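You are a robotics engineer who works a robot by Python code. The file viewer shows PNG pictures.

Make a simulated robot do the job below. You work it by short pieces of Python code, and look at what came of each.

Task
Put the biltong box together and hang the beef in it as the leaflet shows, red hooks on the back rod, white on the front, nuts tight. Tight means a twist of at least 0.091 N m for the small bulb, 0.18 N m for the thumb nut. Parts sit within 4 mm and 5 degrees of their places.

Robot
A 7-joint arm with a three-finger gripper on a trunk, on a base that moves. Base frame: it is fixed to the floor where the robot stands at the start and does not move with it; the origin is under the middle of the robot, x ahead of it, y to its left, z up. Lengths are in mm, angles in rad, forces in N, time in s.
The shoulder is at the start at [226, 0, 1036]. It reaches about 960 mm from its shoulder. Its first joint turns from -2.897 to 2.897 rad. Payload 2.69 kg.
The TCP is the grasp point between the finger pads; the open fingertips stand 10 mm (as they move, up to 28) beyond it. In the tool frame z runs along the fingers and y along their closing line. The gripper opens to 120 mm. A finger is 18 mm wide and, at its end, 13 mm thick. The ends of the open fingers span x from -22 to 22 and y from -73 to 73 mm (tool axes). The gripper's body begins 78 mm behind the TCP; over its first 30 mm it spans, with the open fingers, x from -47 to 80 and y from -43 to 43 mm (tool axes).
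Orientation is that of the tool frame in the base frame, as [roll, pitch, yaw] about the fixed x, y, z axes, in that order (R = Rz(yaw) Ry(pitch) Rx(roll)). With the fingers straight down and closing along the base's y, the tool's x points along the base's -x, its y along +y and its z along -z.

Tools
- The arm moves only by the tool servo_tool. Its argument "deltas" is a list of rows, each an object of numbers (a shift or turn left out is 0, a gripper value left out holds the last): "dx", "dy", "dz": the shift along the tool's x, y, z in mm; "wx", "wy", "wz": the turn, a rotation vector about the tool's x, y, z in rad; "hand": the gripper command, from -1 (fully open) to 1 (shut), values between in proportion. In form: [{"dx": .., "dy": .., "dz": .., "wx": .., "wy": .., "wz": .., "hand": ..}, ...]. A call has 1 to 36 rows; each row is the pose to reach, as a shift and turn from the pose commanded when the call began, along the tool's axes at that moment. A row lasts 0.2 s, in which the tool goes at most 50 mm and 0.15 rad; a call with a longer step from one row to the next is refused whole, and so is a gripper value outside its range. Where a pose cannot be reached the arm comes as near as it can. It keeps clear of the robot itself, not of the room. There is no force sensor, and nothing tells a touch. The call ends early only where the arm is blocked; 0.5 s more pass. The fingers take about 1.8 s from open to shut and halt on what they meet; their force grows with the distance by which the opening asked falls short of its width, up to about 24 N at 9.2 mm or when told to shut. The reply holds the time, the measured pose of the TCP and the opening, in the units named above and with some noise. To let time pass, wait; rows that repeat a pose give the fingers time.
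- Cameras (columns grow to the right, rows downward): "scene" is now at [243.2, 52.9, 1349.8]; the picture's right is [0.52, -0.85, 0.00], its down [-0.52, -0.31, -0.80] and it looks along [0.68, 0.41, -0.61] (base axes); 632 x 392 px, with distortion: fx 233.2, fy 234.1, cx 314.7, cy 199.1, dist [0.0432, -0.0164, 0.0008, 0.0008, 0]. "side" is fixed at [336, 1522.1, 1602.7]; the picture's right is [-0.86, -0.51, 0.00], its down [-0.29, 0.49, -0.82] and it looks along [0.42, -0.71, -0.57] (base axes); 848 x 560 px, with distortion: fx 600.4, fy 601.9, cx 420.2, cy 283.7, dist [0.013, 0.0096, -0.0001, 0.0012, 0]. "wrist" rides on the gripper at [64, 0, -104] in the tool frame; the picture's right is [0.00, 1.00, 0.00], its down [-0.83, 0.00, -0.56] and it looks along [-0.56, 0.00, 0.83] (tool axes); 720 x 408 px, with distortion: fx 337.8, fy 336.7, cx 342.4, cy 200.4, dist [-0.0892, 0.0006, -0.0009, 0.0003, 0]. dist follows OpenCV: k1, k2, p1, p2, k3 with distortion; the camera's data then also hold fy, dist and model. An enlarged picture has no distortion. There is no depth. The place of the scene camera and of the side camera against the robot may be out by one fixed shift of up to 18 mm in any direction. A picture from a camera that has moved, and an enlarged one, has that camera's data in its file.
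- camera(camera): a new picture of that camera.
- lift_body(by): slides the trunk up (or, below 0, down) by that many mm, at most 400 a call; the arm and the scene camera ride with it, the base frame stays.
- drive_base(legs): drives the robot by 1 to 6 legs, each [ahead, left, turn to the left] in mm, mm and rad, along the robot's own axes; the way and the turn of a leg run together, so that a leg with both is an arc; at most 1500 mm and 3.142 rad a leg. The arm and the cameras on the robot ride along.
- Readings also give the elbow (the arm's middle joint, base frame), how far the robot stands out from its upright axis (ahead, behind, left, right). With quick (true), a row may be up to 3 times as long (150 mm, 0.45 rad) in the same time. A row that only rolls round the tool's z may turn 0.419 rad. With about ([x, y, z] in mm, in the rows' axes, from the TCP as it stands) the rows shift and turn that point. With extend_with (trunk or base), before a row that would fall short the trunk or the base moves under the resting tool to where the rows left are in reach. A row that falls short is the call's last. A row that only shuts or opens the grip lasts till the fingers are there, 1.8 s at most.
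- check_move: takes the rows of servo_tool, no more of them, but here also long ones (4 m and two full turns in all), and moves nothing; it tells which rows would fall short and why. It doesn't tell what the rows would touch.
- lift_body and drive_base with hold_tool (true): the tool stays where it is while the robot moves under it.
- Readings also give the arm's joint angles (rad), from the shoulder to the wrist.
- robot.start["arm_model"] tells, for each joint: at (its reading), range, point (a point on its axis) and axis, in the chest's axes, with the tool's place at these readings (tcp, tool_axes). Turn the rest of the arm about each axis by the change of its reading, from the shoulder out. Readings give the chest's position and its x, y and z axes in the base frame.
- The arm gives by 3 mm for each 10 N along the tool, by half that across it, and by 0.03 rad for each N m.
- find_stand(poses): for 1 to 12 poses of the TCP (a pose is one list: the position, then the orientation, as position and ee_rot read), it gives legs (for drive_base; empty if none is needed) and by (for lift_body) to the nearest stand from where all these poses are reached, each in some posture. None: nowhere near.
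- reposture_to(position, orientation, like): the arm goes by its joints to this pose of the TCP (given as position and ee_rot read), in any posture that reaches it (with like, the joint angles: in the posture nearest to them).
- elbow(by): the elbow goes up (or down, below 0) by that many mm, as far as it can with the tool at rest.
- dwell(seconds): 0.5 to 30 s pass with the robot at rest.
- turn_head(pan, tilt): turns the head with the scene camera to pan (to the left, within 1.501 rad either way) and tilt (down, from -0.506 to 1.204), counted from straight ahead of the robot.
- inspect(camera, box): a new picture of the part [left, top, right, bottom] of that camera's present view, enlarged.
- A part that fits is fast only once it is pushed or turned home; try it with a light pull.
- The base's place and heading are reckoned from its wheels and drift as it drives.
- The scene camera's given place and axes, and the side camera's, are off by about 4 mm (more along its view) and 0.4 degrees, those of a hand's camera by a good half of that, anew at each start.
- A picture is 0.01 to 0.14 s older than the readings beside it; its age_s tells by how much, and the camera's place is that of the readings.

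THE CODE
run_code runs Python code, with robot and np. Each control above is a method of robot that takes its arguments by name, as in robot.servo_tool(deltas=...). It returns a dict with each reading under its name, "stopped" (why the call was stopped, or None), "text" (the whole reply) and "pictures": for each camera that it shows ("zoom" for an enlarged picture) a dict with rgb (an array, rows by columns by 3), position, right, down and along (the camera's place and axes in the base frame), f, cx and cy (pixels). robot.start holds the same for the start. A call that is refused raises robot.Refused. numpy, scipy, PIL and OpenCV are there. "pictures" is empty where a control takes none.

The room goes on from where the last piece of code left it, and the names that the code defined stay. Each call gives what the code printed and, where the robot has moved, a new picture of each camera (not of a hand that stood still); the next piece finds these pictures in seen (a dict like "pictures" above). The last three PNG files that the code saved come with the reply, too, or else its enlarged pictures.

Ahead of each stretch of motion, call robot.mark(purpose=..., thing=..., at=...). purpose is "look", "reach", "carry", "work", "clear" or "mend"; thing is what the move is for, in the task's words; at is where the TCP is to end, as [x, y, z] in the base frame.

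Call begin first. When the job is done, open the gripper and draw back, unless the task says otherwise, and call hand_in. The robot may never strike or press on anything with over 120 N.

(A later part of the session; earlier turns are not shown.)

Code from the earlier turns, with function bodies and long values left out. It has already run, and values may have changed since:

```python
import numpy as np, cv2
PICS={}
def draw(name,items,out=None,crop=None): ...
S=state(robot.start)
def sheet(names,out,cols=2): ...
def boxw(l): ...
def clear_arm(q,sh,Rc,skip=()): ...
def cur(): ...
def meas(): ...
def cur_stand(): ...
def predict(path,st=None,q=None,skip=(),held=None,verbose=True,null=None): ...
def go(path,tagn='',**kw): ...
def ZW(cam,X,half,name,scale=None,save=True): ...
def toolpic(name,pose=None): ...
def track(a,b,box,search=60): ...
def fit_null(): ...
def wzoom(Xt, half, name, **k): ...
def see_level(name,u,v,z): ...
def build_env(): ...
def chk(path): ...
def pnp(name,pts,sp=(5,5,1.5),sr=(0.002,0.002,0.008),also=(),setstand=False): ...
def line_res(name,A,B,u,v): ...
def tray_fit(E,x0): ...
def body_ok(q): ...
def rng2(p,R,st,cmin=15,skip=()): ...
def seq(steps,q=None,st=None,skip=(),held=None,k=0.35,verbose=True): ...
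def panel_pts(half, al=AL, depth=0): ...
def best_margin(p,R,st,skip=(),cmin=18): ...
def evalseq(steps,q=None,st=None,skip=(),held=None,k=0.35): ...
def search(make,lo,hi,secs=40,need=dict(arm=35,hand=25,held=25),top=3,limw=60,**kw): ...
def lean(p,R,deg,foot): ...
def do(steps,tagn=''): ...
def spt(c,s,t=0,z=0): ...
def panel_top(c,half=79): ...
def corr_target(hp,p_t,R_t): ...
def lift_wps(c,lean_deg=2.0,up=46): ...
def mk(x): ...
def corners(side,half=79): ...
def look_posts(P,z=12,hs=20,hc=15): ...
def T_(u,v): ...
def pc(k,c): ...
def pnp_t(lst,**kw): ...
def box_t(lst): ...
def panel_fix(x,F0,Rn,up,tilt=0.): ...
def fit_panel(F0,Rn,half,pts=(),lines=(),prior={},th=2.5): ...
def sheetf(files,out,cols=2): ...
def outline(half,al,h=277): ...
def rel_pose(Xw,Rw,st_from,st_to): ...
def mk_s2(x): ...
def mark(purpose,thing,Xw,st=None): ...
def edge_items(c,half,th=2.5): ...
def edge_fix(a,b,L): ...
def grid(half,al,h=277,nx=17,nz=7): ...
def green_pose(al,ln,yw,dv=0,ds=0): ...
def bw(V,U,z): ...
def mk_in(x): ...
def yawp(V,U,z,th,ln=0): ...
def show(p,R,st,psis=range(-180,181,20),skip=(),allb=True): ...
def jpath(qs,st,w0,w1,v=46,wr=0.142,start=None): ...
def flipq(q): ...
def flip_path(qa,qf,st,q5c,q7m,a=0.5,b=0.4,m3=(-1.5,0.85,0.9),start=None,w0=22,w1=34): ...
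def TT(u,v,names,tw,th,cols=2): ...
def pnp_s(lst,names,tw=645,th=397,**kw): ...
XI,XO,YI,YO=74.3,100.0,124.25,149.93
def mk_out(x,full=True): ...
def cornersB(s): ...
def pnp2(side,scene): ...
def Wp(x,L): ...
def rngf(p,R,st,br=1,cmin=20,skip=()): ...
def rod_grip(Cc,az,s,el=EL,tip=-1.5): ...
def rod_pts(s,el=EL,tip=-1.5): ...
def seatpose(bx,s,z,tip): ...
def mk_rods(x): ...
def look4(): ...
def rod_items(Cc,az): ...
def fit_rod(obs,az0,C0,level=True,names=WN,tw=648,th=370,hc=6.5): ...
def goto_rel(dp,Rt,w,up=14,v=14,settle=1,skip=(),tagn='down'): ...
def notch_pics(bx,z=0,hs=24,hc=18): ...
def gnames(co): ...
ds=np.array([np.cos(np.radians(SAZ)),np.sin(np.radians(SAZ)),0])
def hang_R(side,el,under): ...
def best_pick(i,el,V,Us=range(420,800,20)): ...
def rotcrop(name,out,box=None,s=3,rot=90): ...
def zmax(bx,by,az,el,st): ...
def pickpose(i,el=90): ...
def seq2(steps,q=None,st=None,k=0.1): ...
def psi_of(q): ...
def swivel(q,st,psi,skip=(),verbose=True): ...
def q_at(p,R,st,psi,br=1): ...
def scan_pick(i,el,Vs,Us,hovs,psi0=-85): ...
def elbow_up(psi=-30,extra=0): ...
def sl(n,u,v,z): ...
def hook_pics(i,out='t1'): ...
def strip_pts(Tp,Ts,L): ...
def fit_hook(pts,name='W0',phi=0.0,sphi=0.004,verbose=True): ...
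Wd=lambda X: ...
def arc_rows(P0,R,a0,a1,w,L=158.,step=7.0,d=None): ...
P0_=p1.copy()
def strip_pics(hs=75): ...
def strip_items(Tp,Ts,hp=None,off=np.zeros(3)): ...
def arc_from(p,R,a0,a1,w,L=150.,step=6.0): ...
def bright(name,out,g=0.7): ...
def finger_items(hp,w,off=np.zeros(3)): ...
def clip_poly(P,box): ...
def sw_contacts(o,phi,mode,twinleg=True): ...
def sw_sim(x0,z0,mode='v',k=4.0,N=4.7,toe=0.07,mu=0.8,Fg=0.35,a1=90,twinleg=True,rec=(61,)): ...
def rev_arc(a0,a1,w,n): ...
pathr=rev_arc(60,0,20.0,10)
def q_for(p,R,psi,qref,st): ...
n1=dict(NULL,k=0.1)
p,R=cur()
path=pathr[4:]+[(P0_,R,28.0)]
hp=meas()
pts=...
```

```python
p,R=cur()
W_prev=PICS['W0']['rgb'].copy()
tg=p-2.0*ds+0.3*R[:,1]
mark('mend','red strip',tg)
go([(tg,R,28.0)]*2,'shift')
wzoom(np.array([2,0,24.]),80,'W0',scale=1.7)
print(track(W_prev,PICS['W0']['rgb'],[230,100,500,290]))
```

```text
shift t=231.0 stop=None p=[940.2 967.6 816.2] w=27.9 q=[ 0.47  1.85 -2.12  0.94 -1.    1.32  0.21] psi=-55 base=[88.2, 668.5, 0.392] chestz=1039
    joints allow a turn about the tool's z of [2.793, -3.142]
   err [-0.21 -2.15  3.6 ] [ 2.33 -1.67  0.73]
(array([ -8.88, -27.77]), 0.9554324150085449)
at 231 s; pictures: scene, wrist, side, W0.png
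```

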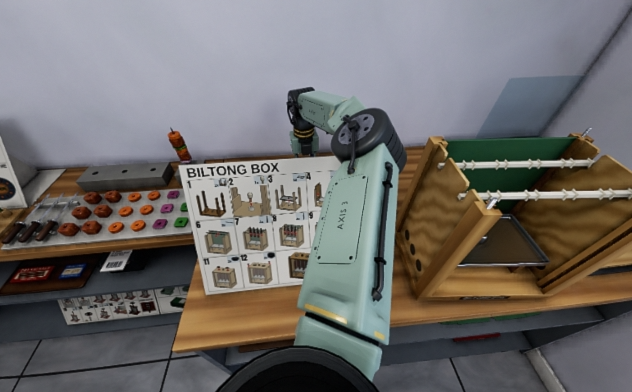

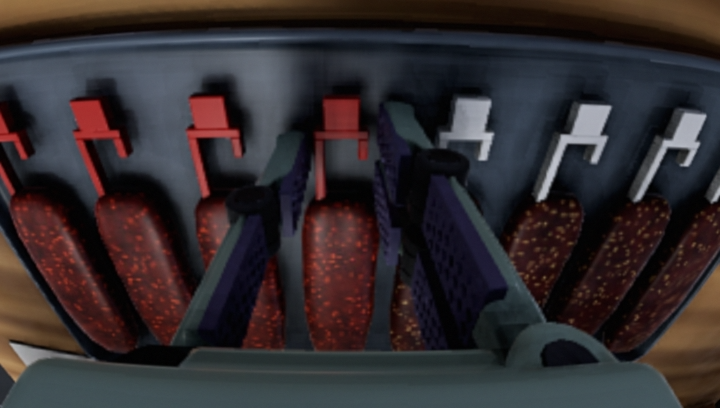

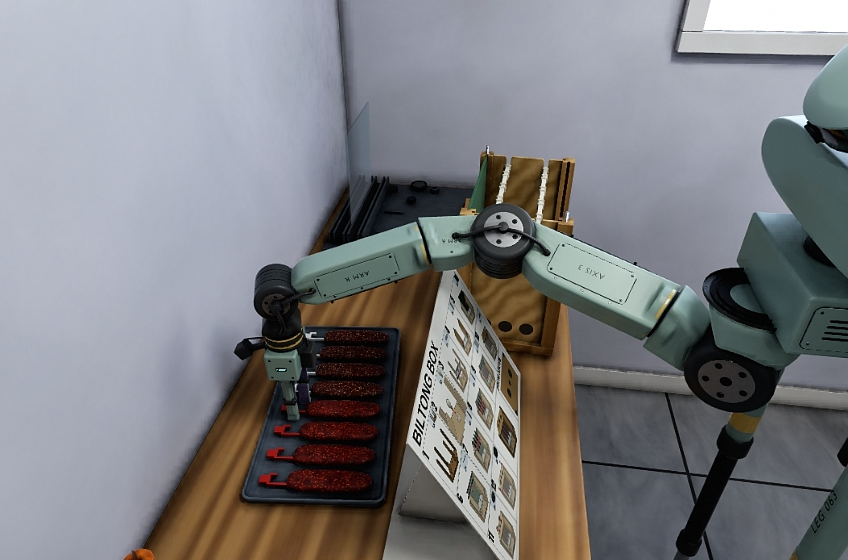

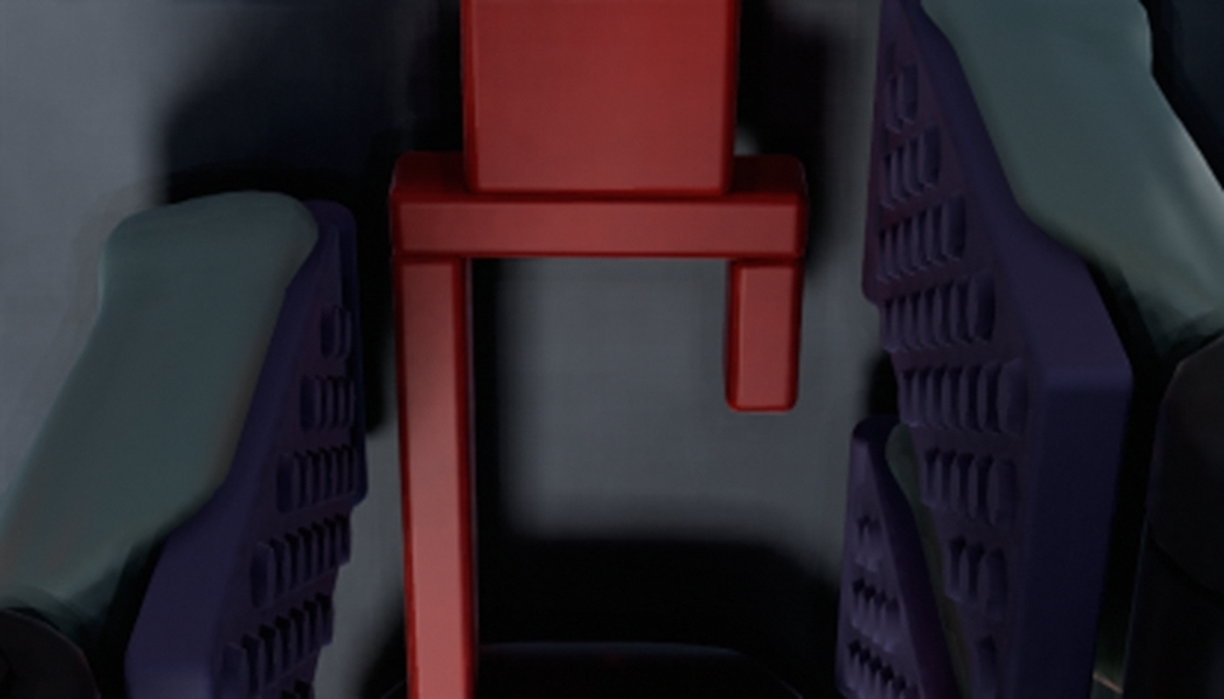

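```python
pts=[((13,-10.9,2.75),389,197),((13,10.9,2.75),811,197),((16.6,-10.9,2.75),392,258),((16.6,10.9,2.75),806,258),((25.5,6.95,2.75),726,413),((25.5,10.9,2.75),798,413)]
x,(Tp,Ts)=fit_hook(pts,'W0')
# same, with the depth tied to the measured rise
cam=np.array([64,0,-104.]); 
def along_ray(x3,z): c=toolpic('W0')['position']; c=np.array(c); return c+(x3-c)*(z-c[2])/(x3[2]-c[2])
print(along_ray(x[:3],23.0),along_ray(x[:3],24.2),along_ray(x[:3],24.6))
```

```text
pivot in tool [ 8.48 -0.55 23.5 ] yaw -0.1 phi -0.0 res 2.7
Traceback (most recent call last):
  File "code224", line 6, in <module>
    print(along_ray(x[:3],23.0),along_ray(x[:3],24.2),along_ray(x[:3],24.6))
          ~~~~~~~~~^^^^^^^^^^^^
  File "code224", line 5, in along_ray
    def along_ray(x3,z): c=toolpic('W0')['position']; c=np.array(c); return c+(x3-c)*(z-c[2])/(x3[2]-c[2])
                           ~~~~~~~~~~~~~^^^^^^^^^^^^
TypeError: string indices must be integers, not 'str'
at 231 s; pictures: none, as the robot has not moved
```

```python
p,R=cur()
W_prev=PICS['W0']['rgb'].copy()
tg=p+4.0*ds-0.4*R[:,1]
mark('mend','red strip',tg)
go([(tg,R,28.0)]*2,'shift')
wzoom(np.array([2,0,24.]),80,'W0',scale=1.7)
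d,c=track(W_prev,PICS['W0']['rgb'],[225,85,480,250]); print(d,c)
pts2=[(L,u+1.7*d[0],v+1.7*d[1]) for L,u,v in pts]
x,(Tp,Ts)=fit_hook(pts2,'W0')
hp=meas(); ZW('side',hp[0]+hp[1]@[-6,0,25],26,'A0',scale=1.2)
```

```text
shift t=231.6 stop=None p=[941.7 971.2 814.6] w=27.9 q=[ 0.45  1.84 -2.12  0.92 -1.    1.33  0.2 ] psi=-55 base=[88.2, 668.5, 0.392] chestz=1039
    joints allow a turn about the tool's z of [2.793, -3.142]
   err [-1.99 -0.87  2.  ] [1.36 0.07 0.72]
[ 7.91 38.11] 0.9420176148414612
pivot in tool [ 5.82  0.17 21.21] yaw -0.1 phi -0.1 res 3.3
at 232 s; pictures: scene, wrist, side, W0.png, A0.png
```

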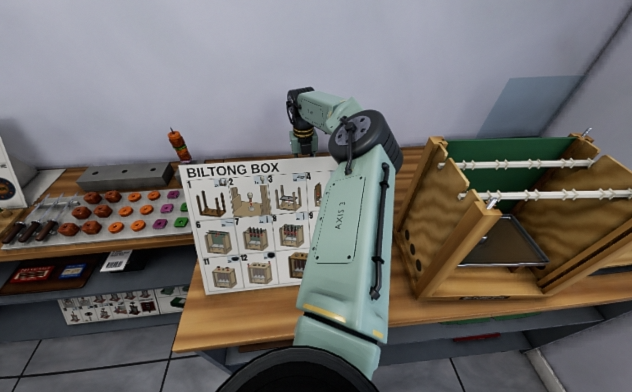

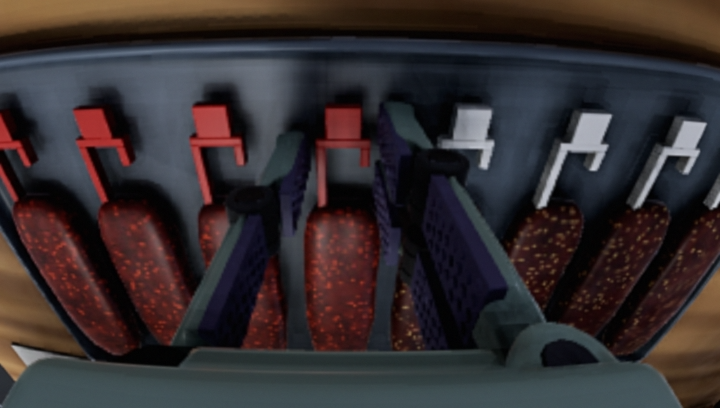

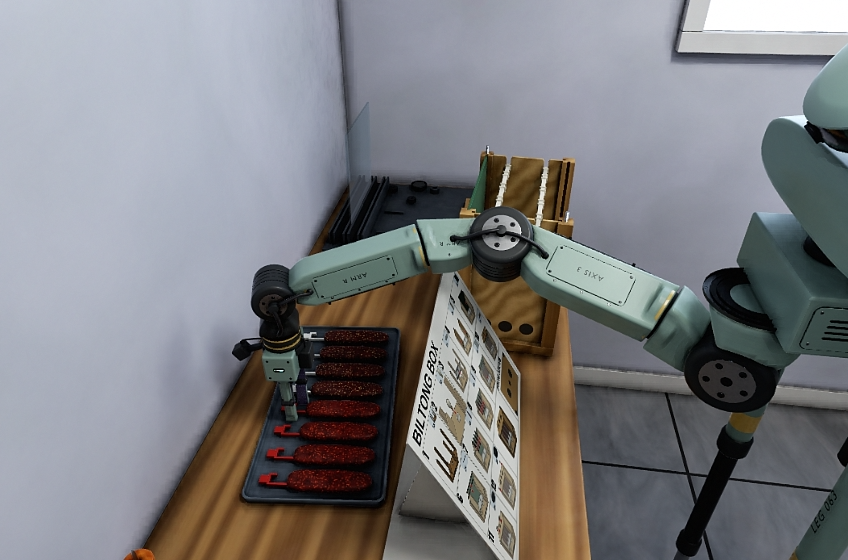

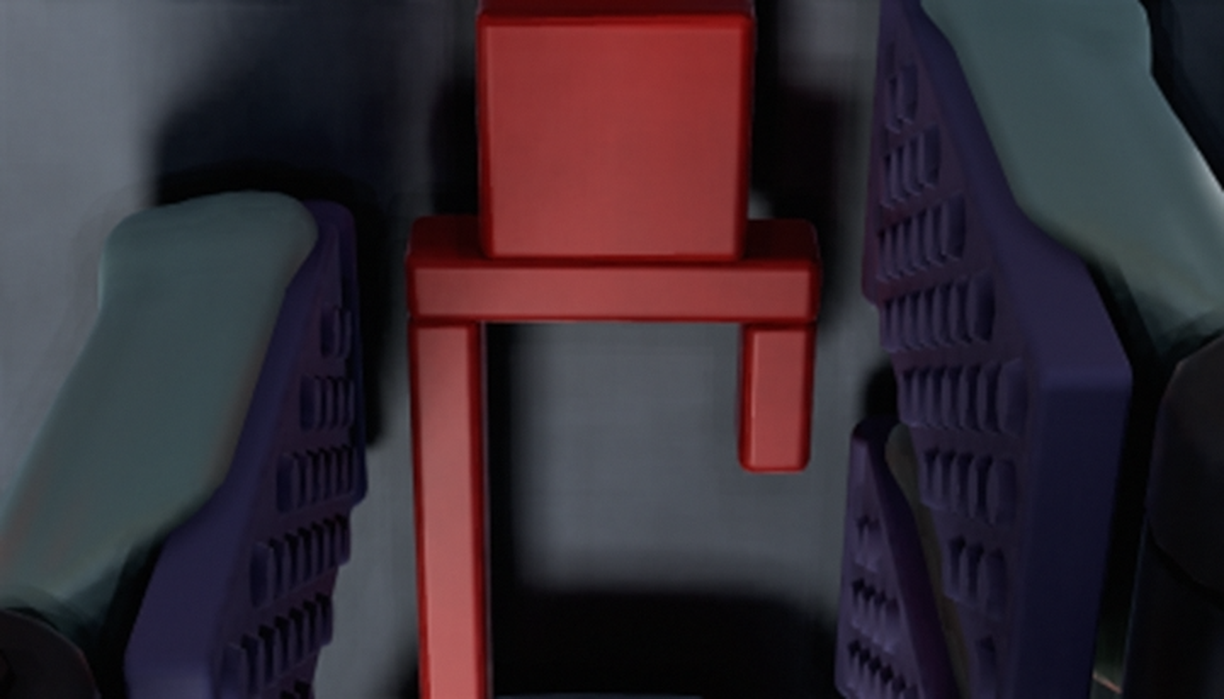

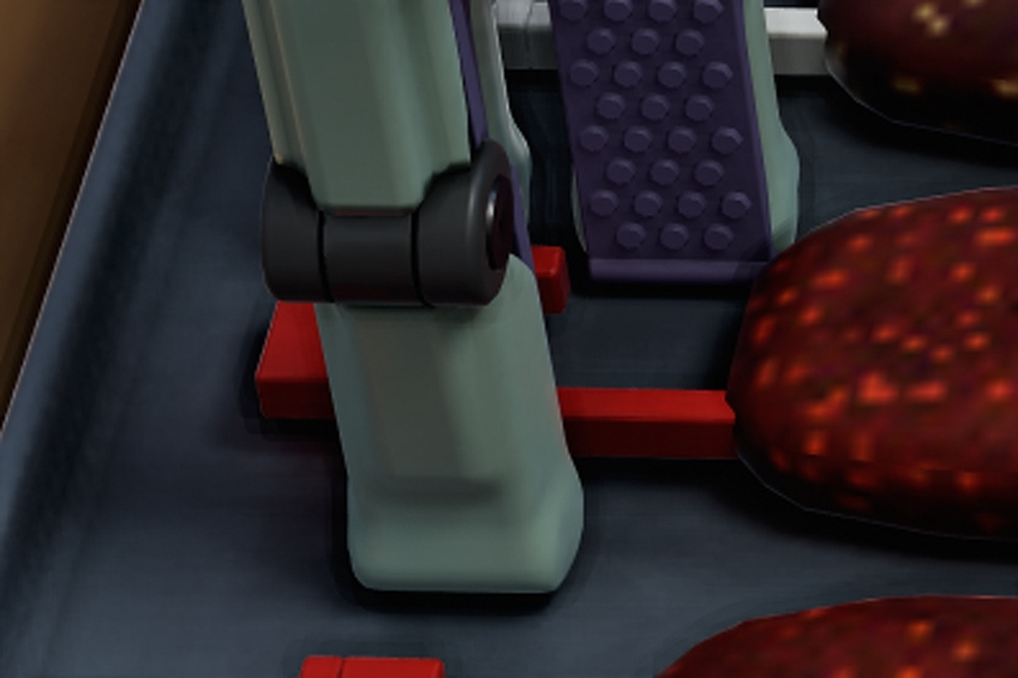

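```python
p,R=cur()
PS=p+0.6*ds
def swing(PS,R,a0,a1,w,n,Lh=148.,Lv=151.8):
    return [(PS+Lh*(np.cos(a)-1)*ds+Lv*np.sin(a)*np.array([0,0,1.]),R,w) for a in np.radians(np.linspace(a0,a1,n+1)[1:])]
mark('reach','red strip',PS)
go([(PS,R,28.0),(PS,R,20.0)],'pinch')
wzoom(np.array([2,0,24.]),80,'W1',scale=0.9,save=False)
path=swing(PS,R,0,60,20.0,10)
mark('carry','red strip',path[-1][0])
go(path,'swing')
wzoom(np.array([-2,0,22.]),80,'W0',scale=1.7)
hp=meas(); ZW('side',hp[0]+hp[1]@[-6,0,25],26,'A0',scale=0.76,save=False); sheet(['W1','A0'],'t1')
```

```text
pinch t=232.3 stop=None p=[943.2 971.5 815.1] w=22.0 q=[ 0.45  1.84 -2.12  0.91 -1.    1.33  0.2 ] psi=-55 base=[88.2, 668.5, 0.392] chestz=1039
    joints allow a turn about the tool's z of [2.967, -3.142]
   err [-1.01 -0.87  2.5 ] [1.36 0.07 0.72]
swing t=234.7 stop=None p=[878.  935.3 947.3] w=22.0 q=[ 0.74  1.95 -1.69  1.27 -1.18  1.57  0.4 ] psi=-72 base=[88.2, 668.5, 0.392] chestz=1039
    joints allow a turn about the tool's z of [2.618, -3.316]
   err [-1.85 -0.55  3.24] [ 1.56 -4.39  0.72]
t1 tile 648 429
at 235 s; pictures: scene, wrist, side, W0.png, t1.png
```

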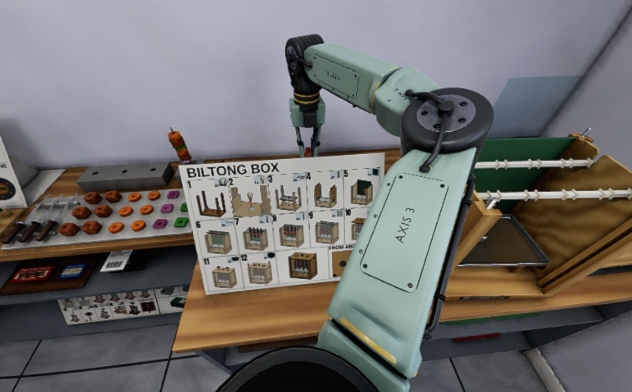

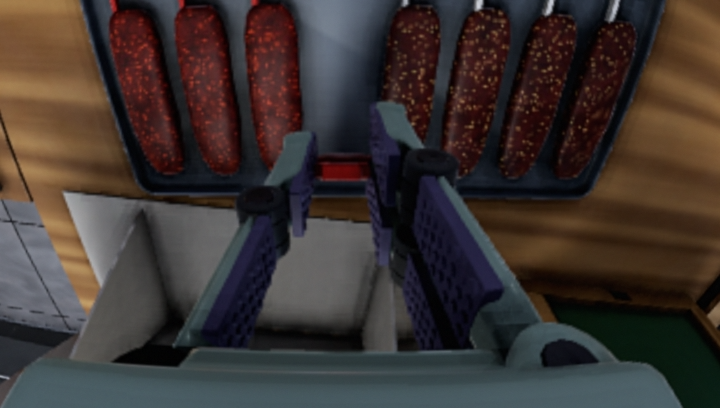

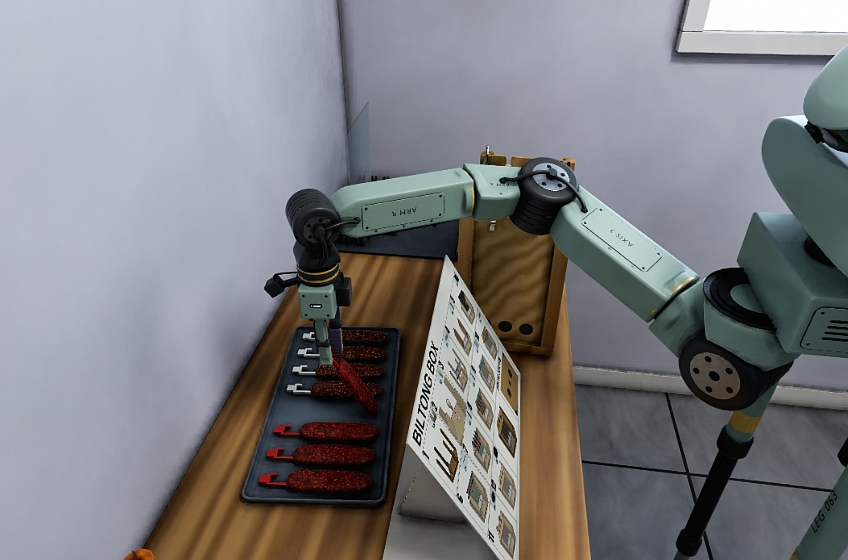

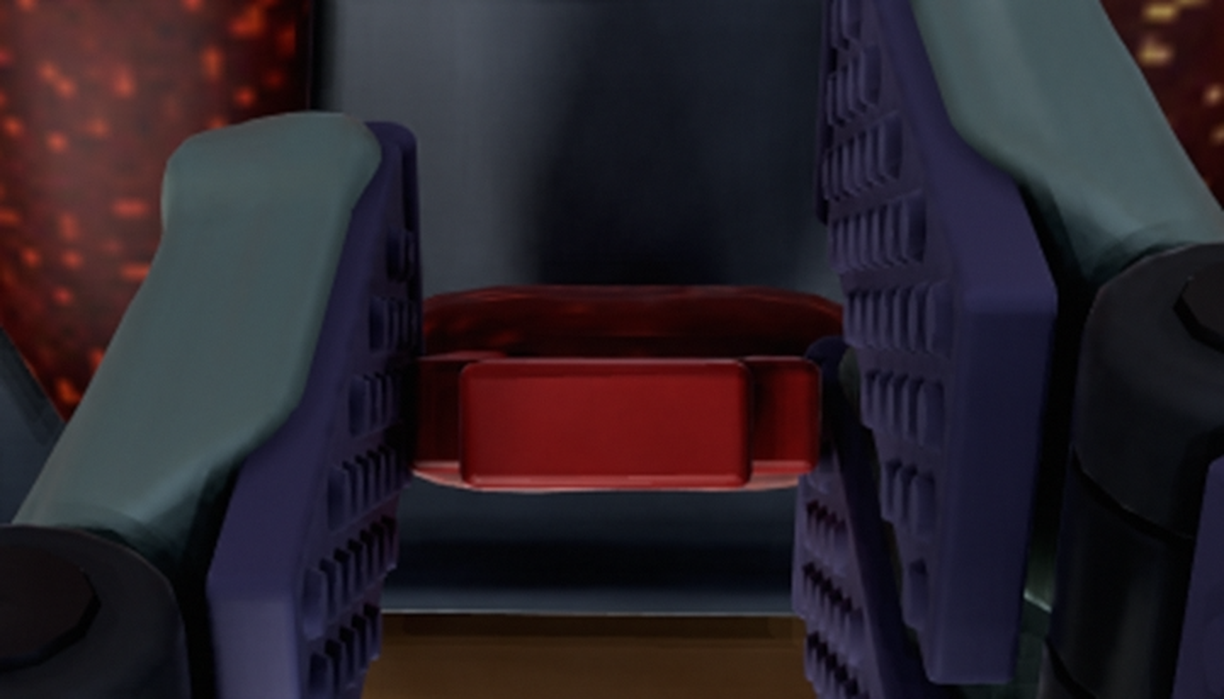

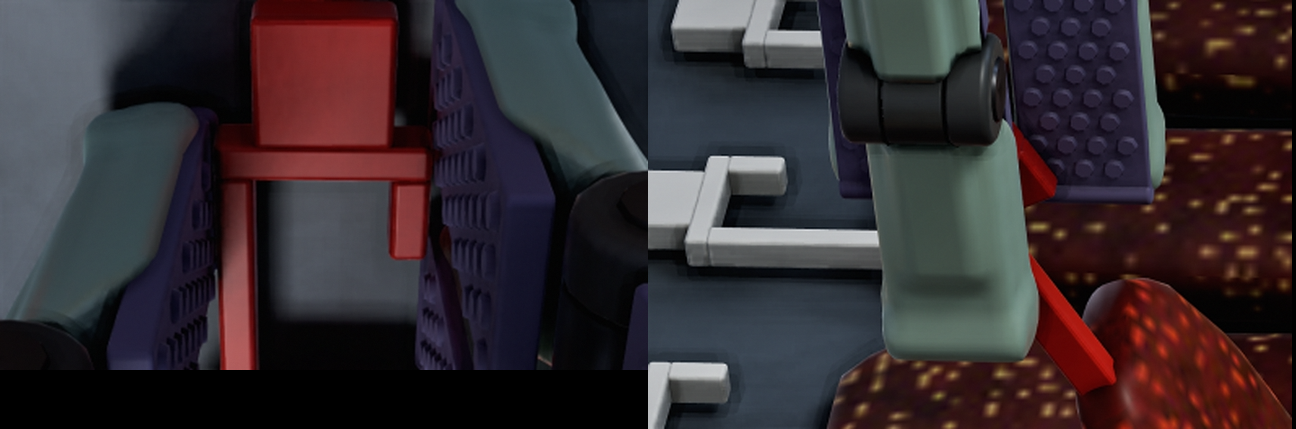

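```python
pts=[((0,-6.9,-2.75),460,360),((0,6.9,-2.75),752,360),((0,-6.9,2.75),459,488),((0,6.9,2.75),751,488),((13,10.9,-2.75),820,358),((13,10.9,2.75),817,474)]
x,(Tp,Ts)=fit_hook(pts,'W0',phi=1.05,sphi=1)
for s in (0,13,17,25.5): print(s,[ (Tp+Ts@[s,10.9,t]).round(1) for t in (-2.75,0,2.75)])
for x0 in (4.0,4.5,5.0): print(x0,sw_sim(x0,23,'v',12))
```

```text
pivot in tool [-2.07 -0.42 15.22] yaw -0.1 phi 62.8 res 5.2
0 [array([ 8.2, 10.4,  1.4]), array([ 5.7, 10.4,  0.1]), array([ 3.3, 10.4, -1.2])]
13 [array([ 2.2, 10.5, 12.9]), array([-0.2, 10.5, 11.7]), array([-2.7, 10.5, 10.4])]
17 [array([ 0.4, 10.5, 16.5]), array([-2. , 10.5, 15.2]), array([-4.5, 10.5, 14. ])]
25.5 [array([-3.5, 10.5, 24. ]), array([-5.9, 10.5, 22.8]), array([-8.4, 10.5, 21.5])]
4.0 {61: array([-3.4, 17.4]), 'end': array([-8.3, 17.2])}
4.5 {61: array([-2.1, 18.1]), 'end': array([-6.7, 17.8])}
5.0 {61: array([-1.2, 17.7]), 'end': array([-5.8, 17. ])}
at 235 s; pictures: none, as the robot has not moved
```

```python
p,R=cur()
path=swing(PS,R,60,90,20.0,5)
predict(path,null=n1)
mark('carry','red strip',path[-1][0])
go(path,'swing')
wzoom(np.array([-6,0,18.]),80,'W0',scale=1.7)
hp=meas(); ZW('side',hp[0]+hp[1]@[-6,0,25],26,'A0',scale=0.76,save=False); ZW('side',hp[0]+hp[1]@[-6,0,95],85,'A1',scale=0.76,save=False);ZW('scene',hp[0]+hp[1]@[-6,0,15],20,'B0',scale=1.02,save=False); sheet(['A0','A1','B0'],'t1')
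```

```text
rows 5 arm 7 elbow/studFL @4 | hand 62 hand/leaf5 @4  | lim 0.19 j2 @4  psi [-72, -72, -73, -73, -74] -74 q [ 0.95  1.98 -1.56  1.57 -1.17  1.58  0.51]
swing t=236.1 stop=None p=[815.  898.3 966.9] w=22.0 q=[ 0.96  1.92 -1.49  1.58 -1.22  1.64  0.54] psi=-78 base=[88.2, 668.5, 0.392] chestz=1039
    joints allow a turn about the tool's z of [2.443, -3.491]
   err [-0.49 -1.02  2.5 ] [ 3.31 -3.42  0.73]
t1 tile 645 429
at 236 s; pictures: scene, wrist, side, W0.png, t1.png
```

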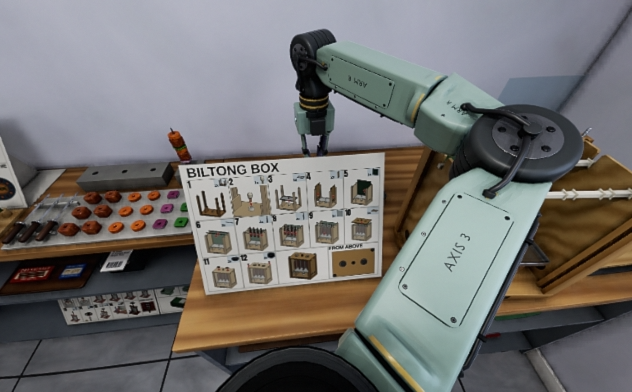

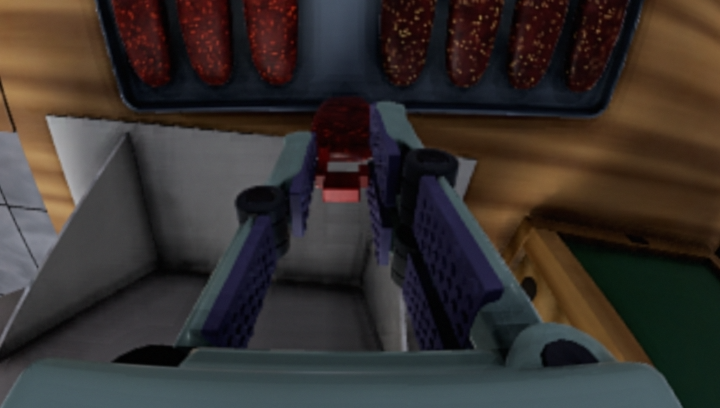

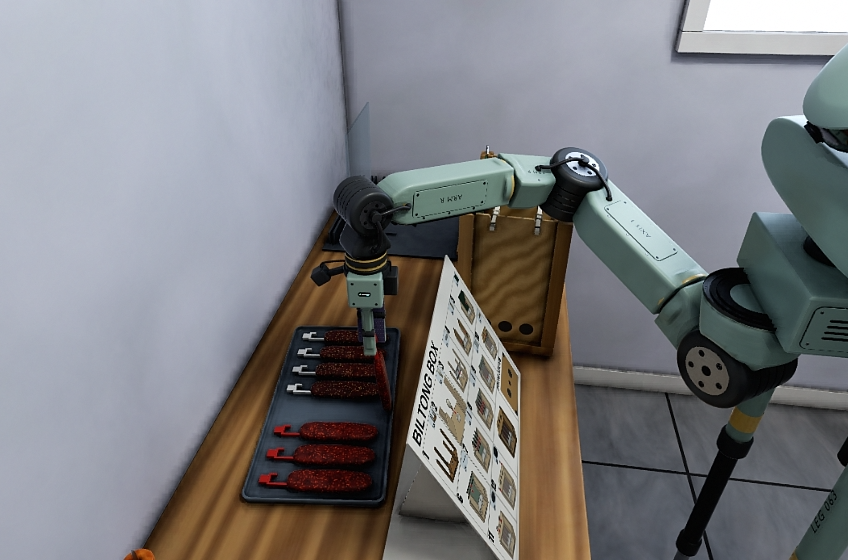

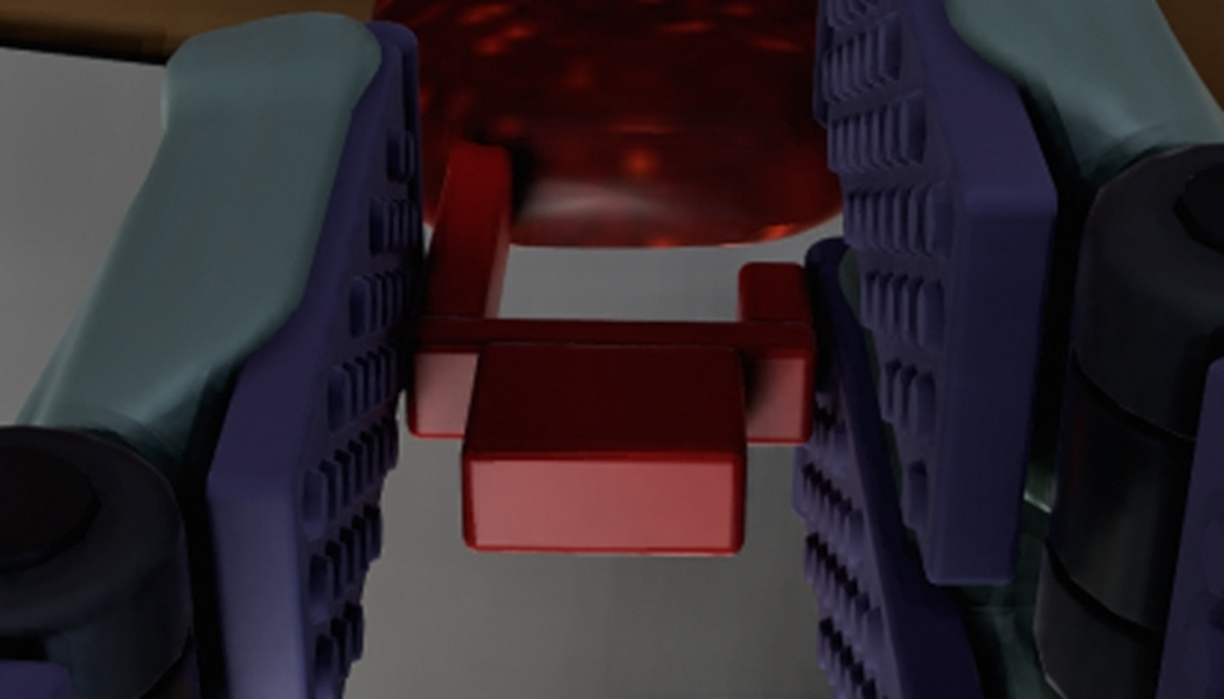

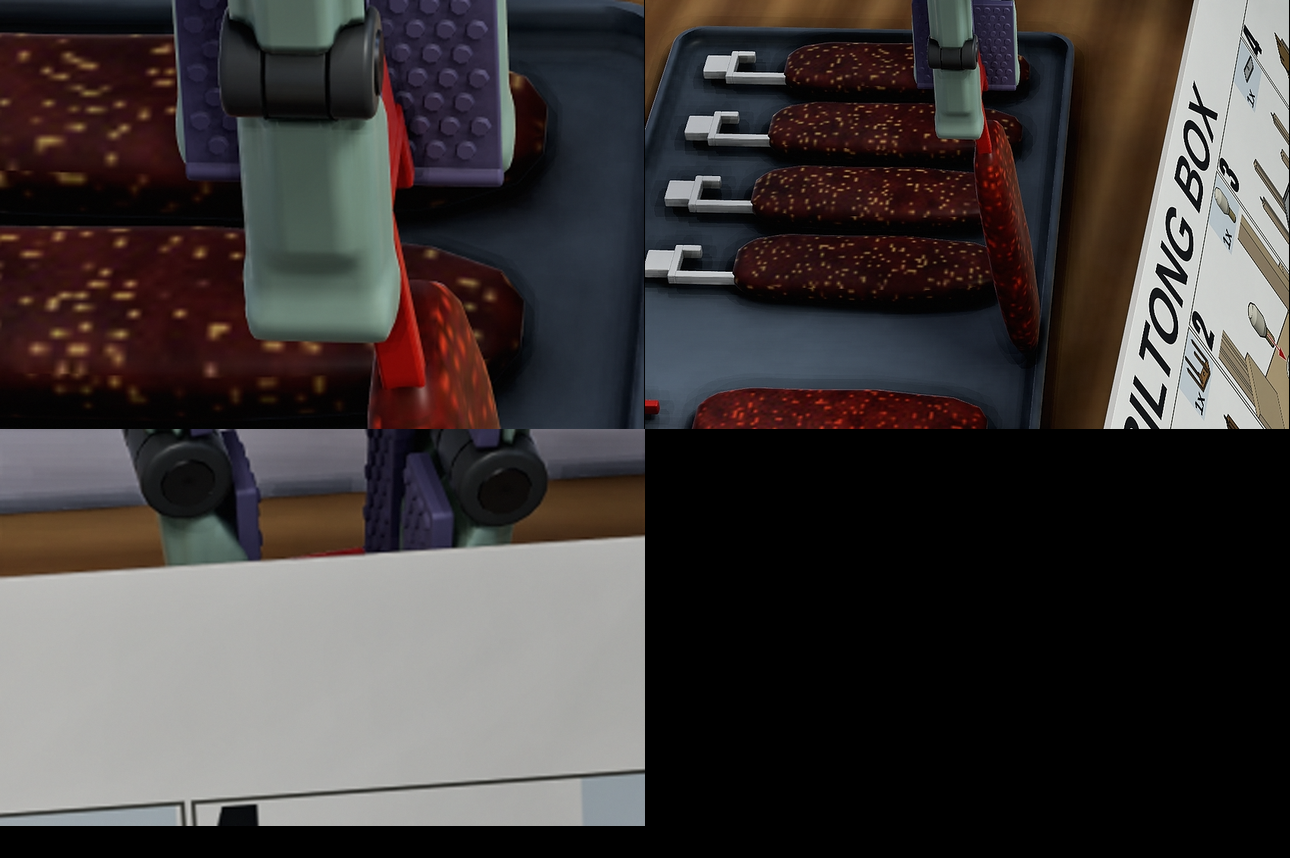

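```python
print(clear_arm(S['q'],*cur_stand(),()))
pts=[((0,-6.9,-2.75),462,455),((0,6.9,-2.75),746,455),((0,-6.9,2.75),463,552),((0,6.9,2.75),743,555),((13,10.9,-2.75),815,349),((13,10.9,2.75),810,443),((13,-10.9,2.75),408,438),((25.5,6.95,-2.75),738,262),((25.5,10.9,-2.75),806,263)]
x,(Tp,Ts)=fit_hook(pts,'W0',phi=1.5,sphi=1)
for s in (0,13,17,25.5,44): print(s,[ (Tp+Ts@[s,10.9,t]).round(1) for t in (-2.75,0,2.75)])
X=boxw([-87,137,10])
ZW('side',X,70,'A0',scale=1.4)
```

```text
(np.float64(-9.838062430666959), 'elbow/studFL')
pivot in tool [-6.73 -0.18 17.97] yaw -1.2 phi 83.8 res 2.6
0 [array([-2.1, 10.4,  1.1]), array([-4.9, 10.4,  0.8]), array([-7.6, 10.4,  0.5])]
13 [array([-3.5, 10.6, 14.1]), array([-6.2, 10.6, 13.8]), array([-9. , 10.6, 13.5])]
17 [array([-3.9, 10.7, 18. ]), array([-6.7, 10.7, 17.7]), array([-9.4, 10.7, 17.4])]
25.5 [array([-4.9, 10.9, 26.5]), array([-7.6, 10.9, 26.2]), array([-10.3,  10.9,  25.9])]
44 [array([-6.8, 11.3, 44.9]), array([-9.6, 11.3, 44.6]), array([-12.3,  11.3,  44.3])]
at 236 s; pictures: A0.png
```

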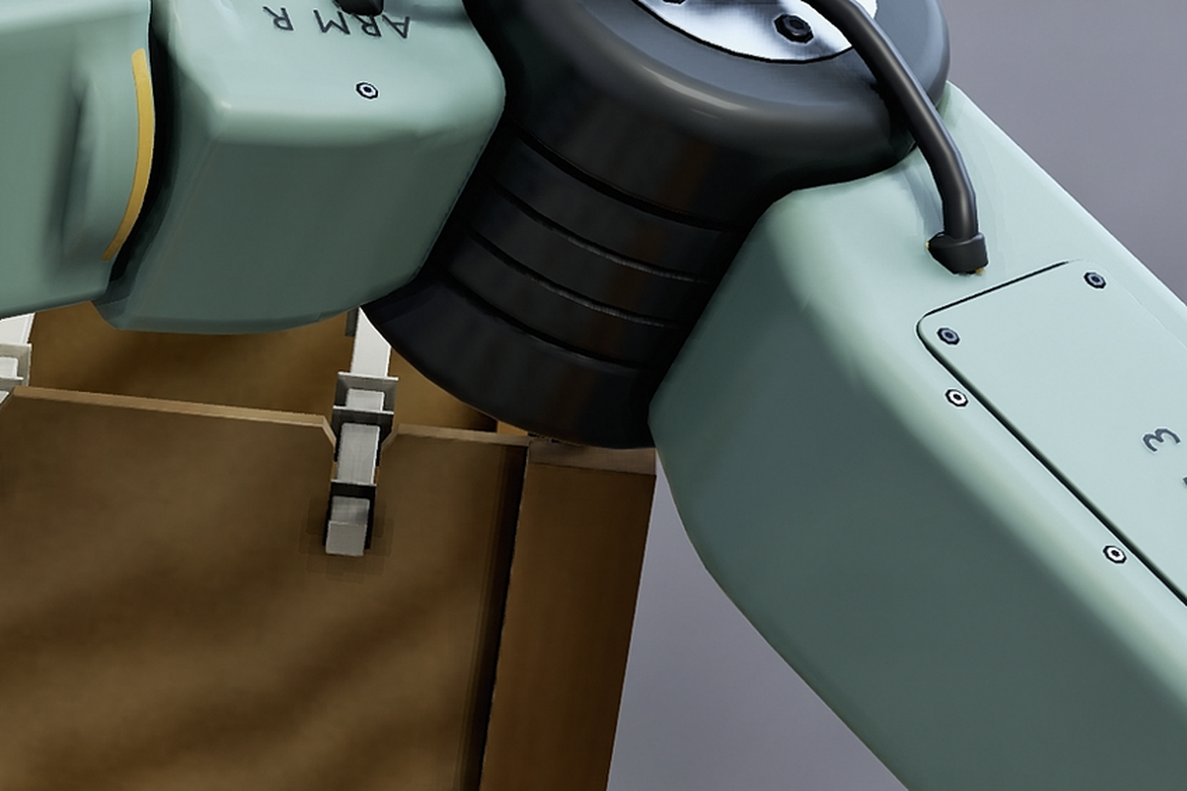

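```python
import inspect as _i
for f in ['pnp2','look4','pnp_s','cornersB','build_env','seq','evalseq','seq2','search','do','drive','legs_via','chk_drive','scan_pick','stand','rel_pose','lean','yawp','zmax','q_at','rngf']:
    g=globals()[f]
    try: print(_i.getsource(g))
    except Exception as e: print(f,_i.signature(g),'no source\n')
ZW('side',boxw([-87,150,-130]),110,'A0',scale=1.4,save=False)
it=[]
for bx0,bx1 in ((-XO,-XI),(XI,XO)):
    it.append(([boxw(v) for v in ((bx0,YO,-300),(bx0,YO,0),(bx1,YO,0),(bx1,YO,-300))],'lime'))
draw('A0',it,out='A0d')
```

```text
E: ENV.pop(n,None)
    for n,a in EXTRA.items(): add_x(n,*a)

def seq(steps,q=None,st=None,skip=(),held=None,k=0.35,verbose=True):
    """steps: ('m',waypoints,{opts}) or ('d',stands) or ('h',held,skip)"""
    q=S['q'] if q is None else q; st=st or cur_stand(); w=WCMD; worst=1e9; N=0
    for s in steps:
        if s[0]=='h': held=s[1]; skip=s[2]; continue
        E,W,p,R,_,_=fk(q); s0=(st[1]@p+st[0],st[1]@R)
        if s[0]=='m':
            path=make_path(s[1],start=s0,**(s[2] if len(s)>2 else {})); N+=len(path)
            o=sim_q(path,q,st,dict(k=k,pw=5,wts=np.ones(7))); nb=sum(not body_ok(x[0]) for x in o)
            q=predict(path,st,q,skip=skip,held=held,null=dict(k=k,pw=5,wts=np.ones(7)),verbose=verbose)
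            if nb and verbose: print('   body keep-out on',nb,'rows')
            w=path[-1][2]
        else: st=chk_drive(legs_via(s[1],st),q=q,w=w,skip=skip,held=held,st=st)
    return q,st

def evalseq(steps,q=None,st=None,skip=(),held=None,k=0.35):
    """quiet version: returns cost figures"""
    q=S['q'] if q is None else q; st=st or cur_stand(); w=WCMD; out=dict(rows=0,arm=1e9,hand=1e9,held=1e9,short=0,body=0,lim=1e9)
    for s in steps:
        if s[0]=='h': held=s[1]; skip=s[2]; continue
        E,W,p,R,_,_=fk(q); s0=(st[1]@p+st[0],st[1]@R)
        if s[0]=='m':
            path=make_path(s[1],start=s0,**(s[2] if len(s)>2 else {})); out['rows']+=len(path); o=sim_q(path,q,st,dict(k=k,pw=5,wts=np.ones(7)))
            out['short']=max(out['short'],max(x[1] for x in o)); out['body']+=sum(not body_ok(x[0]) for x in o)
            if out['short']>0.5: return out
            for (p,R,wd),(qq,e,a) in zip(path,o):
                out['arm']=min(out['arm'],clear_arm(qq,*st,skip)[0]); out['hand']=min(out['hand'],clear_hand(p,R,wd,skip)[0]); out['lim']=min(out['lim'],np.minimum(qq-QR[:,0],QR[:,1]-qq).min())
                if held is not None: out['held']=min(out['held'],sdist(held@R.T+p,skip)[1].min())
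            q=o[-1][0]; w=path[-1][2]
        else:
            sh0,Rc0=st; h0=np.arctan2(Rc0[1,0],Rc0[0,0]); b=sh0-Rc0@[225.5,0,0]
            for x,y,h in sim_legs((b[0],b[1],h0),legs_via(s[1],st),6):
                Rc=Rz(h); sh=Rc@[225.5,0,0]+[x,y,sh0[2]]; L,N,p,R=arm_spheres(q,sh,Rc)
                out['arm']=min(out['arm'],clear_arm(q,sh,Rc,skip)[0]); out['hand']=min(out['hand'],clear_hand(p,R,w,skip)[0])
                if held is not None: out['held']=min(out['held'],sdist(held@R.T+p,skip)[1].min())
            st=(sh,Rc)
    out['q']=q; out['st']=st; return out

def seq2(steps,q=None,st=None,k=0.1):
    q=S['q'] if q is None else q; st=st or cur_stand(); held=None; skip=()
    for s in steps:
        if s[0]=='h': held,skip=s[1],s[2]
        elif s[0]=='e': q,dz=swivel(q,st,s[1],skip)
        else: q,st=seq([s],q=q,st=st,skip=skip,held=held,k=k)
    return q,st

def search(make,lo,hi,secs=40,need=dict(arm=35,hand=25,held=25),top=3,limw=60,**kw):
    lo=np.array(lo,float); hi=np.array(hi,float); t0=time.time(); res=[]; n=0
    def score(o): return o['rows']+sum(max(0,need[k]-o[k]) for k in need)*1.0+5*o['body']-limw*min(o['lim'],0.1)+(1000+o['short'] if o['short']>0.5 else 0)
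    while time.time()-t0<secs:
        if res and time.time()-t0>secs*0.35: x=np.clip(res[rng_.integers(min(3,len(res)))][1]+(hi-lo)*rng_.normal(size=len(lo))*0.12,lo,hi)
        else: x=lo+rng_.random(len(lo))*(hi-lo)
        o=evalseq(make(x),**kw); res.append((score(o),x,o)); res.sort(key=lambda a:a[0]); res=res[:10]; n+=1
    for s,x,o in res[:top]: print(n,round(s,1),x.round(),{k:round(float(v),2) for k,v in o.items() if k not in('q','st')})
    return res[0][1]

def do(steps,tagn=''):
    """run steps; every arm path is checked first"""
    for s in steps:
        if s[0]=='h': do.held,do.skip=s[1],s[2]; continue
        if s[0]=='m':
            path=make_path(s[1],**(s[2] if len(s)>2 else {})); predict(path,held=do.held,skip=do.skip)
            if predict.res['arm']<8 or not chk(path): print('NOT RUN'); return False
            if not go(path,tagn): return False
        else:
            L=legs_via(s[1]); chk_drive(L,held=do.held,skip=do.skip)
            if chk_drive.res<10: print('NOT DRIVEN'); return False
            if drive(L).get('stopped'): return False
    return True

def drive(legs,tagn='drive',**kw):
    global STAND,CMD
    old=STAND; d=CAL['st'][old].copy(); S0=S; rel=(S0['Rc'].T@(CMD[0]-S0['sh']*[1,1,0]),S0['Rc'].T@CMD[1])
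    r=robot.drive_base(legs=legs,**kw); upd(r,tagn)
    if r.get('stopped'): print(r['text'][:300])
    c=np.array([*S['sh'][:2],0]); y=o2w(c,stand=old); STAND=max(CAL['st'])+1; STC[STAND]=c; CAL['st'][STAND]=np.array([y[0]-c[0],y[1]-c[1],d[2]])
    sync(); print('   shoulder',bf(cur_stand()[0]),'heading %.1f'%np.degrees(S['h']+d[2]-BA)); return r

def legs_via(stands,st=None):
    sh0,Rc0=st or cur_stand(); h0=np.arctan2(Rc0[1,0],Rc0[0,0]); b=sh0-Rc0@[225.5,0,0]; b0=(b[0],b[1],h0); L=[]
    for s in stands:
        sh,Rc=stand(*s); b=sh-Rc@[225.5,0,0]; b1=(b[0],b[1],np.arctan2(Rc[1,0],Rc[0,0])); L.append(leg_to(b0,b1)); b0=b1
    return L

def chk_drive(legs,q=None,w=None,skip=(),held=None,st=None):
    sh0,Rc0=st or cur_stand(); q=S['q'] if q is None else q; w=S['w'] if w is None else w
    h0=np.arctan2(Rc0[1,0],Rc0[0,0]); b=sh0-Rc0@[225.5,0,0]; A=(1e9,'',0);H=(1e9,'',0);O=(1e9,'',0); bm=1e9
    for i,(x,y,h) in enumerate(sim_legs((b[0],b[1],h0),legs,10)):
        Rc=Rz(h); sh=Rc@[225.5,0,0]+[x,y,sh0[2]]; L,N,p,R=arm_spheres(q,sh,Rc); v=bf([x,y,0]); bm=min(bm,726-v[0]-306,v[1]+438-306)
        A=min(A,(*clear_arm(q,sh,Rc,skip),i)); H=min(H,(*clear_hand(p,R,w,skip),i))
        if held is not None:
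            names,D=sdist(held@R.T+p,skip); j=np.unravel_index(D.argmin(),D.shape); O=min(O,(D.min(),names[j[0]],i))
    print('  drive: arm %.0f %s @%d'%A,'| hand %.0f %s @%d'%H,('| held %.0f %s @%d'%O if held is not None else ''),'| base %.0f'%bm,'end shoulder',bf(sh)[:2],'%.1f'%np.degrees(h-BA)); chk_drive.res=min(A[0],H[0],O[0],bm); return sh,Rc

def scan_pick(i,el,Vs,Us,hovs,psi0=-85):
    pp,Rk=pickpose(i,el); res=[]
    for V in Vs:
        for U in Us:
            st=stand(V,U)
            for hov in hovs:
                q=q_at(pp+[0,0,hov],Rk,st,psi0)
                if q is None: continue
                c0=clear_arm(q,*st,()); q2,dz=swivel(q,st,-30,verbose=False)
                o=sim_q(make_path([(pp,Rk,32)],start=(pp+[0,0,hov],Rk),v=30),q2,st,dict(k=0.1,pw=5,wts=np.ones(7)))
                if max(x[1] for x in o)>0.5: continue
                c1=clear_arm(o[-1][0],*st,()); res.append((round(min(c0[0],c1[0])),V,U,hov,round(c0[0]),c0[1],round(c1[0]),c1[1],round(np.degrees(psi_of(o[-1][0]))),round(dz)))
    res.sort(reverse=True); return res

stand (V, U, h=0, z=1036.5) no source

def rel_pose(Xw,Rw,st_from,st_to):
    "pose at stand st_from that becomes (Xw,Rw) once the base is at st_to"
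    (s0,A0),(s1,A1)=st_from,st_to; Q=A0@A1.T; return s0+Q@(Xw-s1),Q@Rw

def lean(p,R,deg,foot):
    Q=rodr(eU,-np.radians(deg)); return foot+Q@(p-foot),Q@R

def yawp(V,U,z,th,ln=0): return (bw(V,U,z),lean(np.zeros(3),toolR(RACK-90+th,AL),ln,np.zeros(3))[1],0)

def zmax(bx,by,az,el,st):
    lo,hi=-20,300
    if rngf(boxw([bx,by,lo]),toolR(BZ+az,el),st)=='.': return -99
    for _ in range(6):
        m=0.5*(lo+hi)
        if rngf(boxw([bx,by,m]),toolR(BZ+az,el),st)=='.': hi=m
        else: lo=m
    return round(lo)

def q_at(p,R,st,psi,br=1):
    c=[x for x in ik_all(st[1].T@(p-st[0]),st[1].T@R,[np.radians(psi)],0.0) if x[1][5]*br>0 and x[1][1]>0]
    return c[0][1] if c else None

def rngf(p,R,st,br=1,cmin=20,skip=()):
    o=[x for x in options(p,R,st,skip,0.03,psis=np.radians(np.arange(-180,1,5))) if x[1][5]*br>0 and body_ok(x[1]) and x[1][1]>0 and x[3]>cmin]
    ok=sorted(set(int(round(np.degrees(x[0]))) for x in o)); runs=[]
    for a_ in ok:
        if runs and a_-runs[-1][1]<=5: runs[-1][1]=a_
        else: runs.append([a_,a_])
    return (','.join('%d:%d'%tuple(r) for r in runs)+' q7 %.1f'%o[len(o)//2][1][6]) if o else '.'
at 236 s; pictures: A0d.png
```

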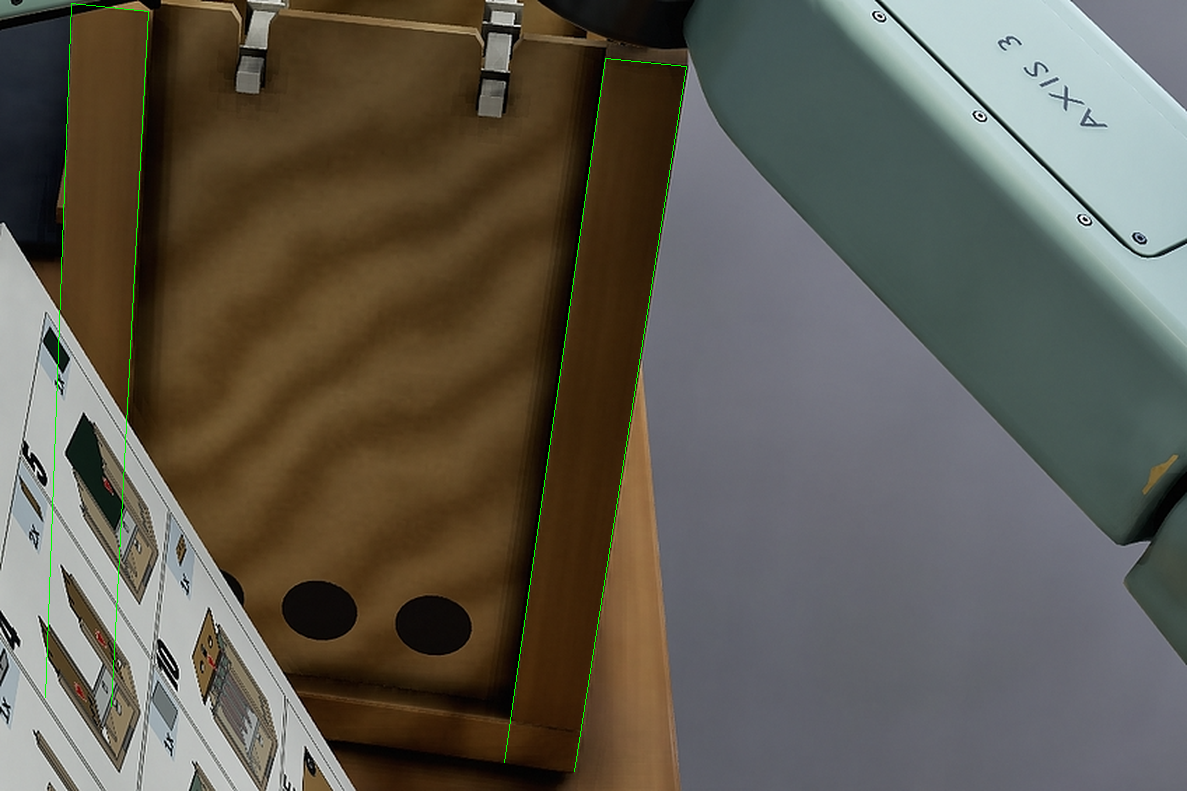

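```python
ZW('scene',boxw([-40.4,-60,-26]),32,'A0',scale=1.9)
ZW('side',boxw([40.4,110,-26]),40,'A1',scale=1.2)
```

```text
at 236 s; pictures: A0.png, A1.png
```

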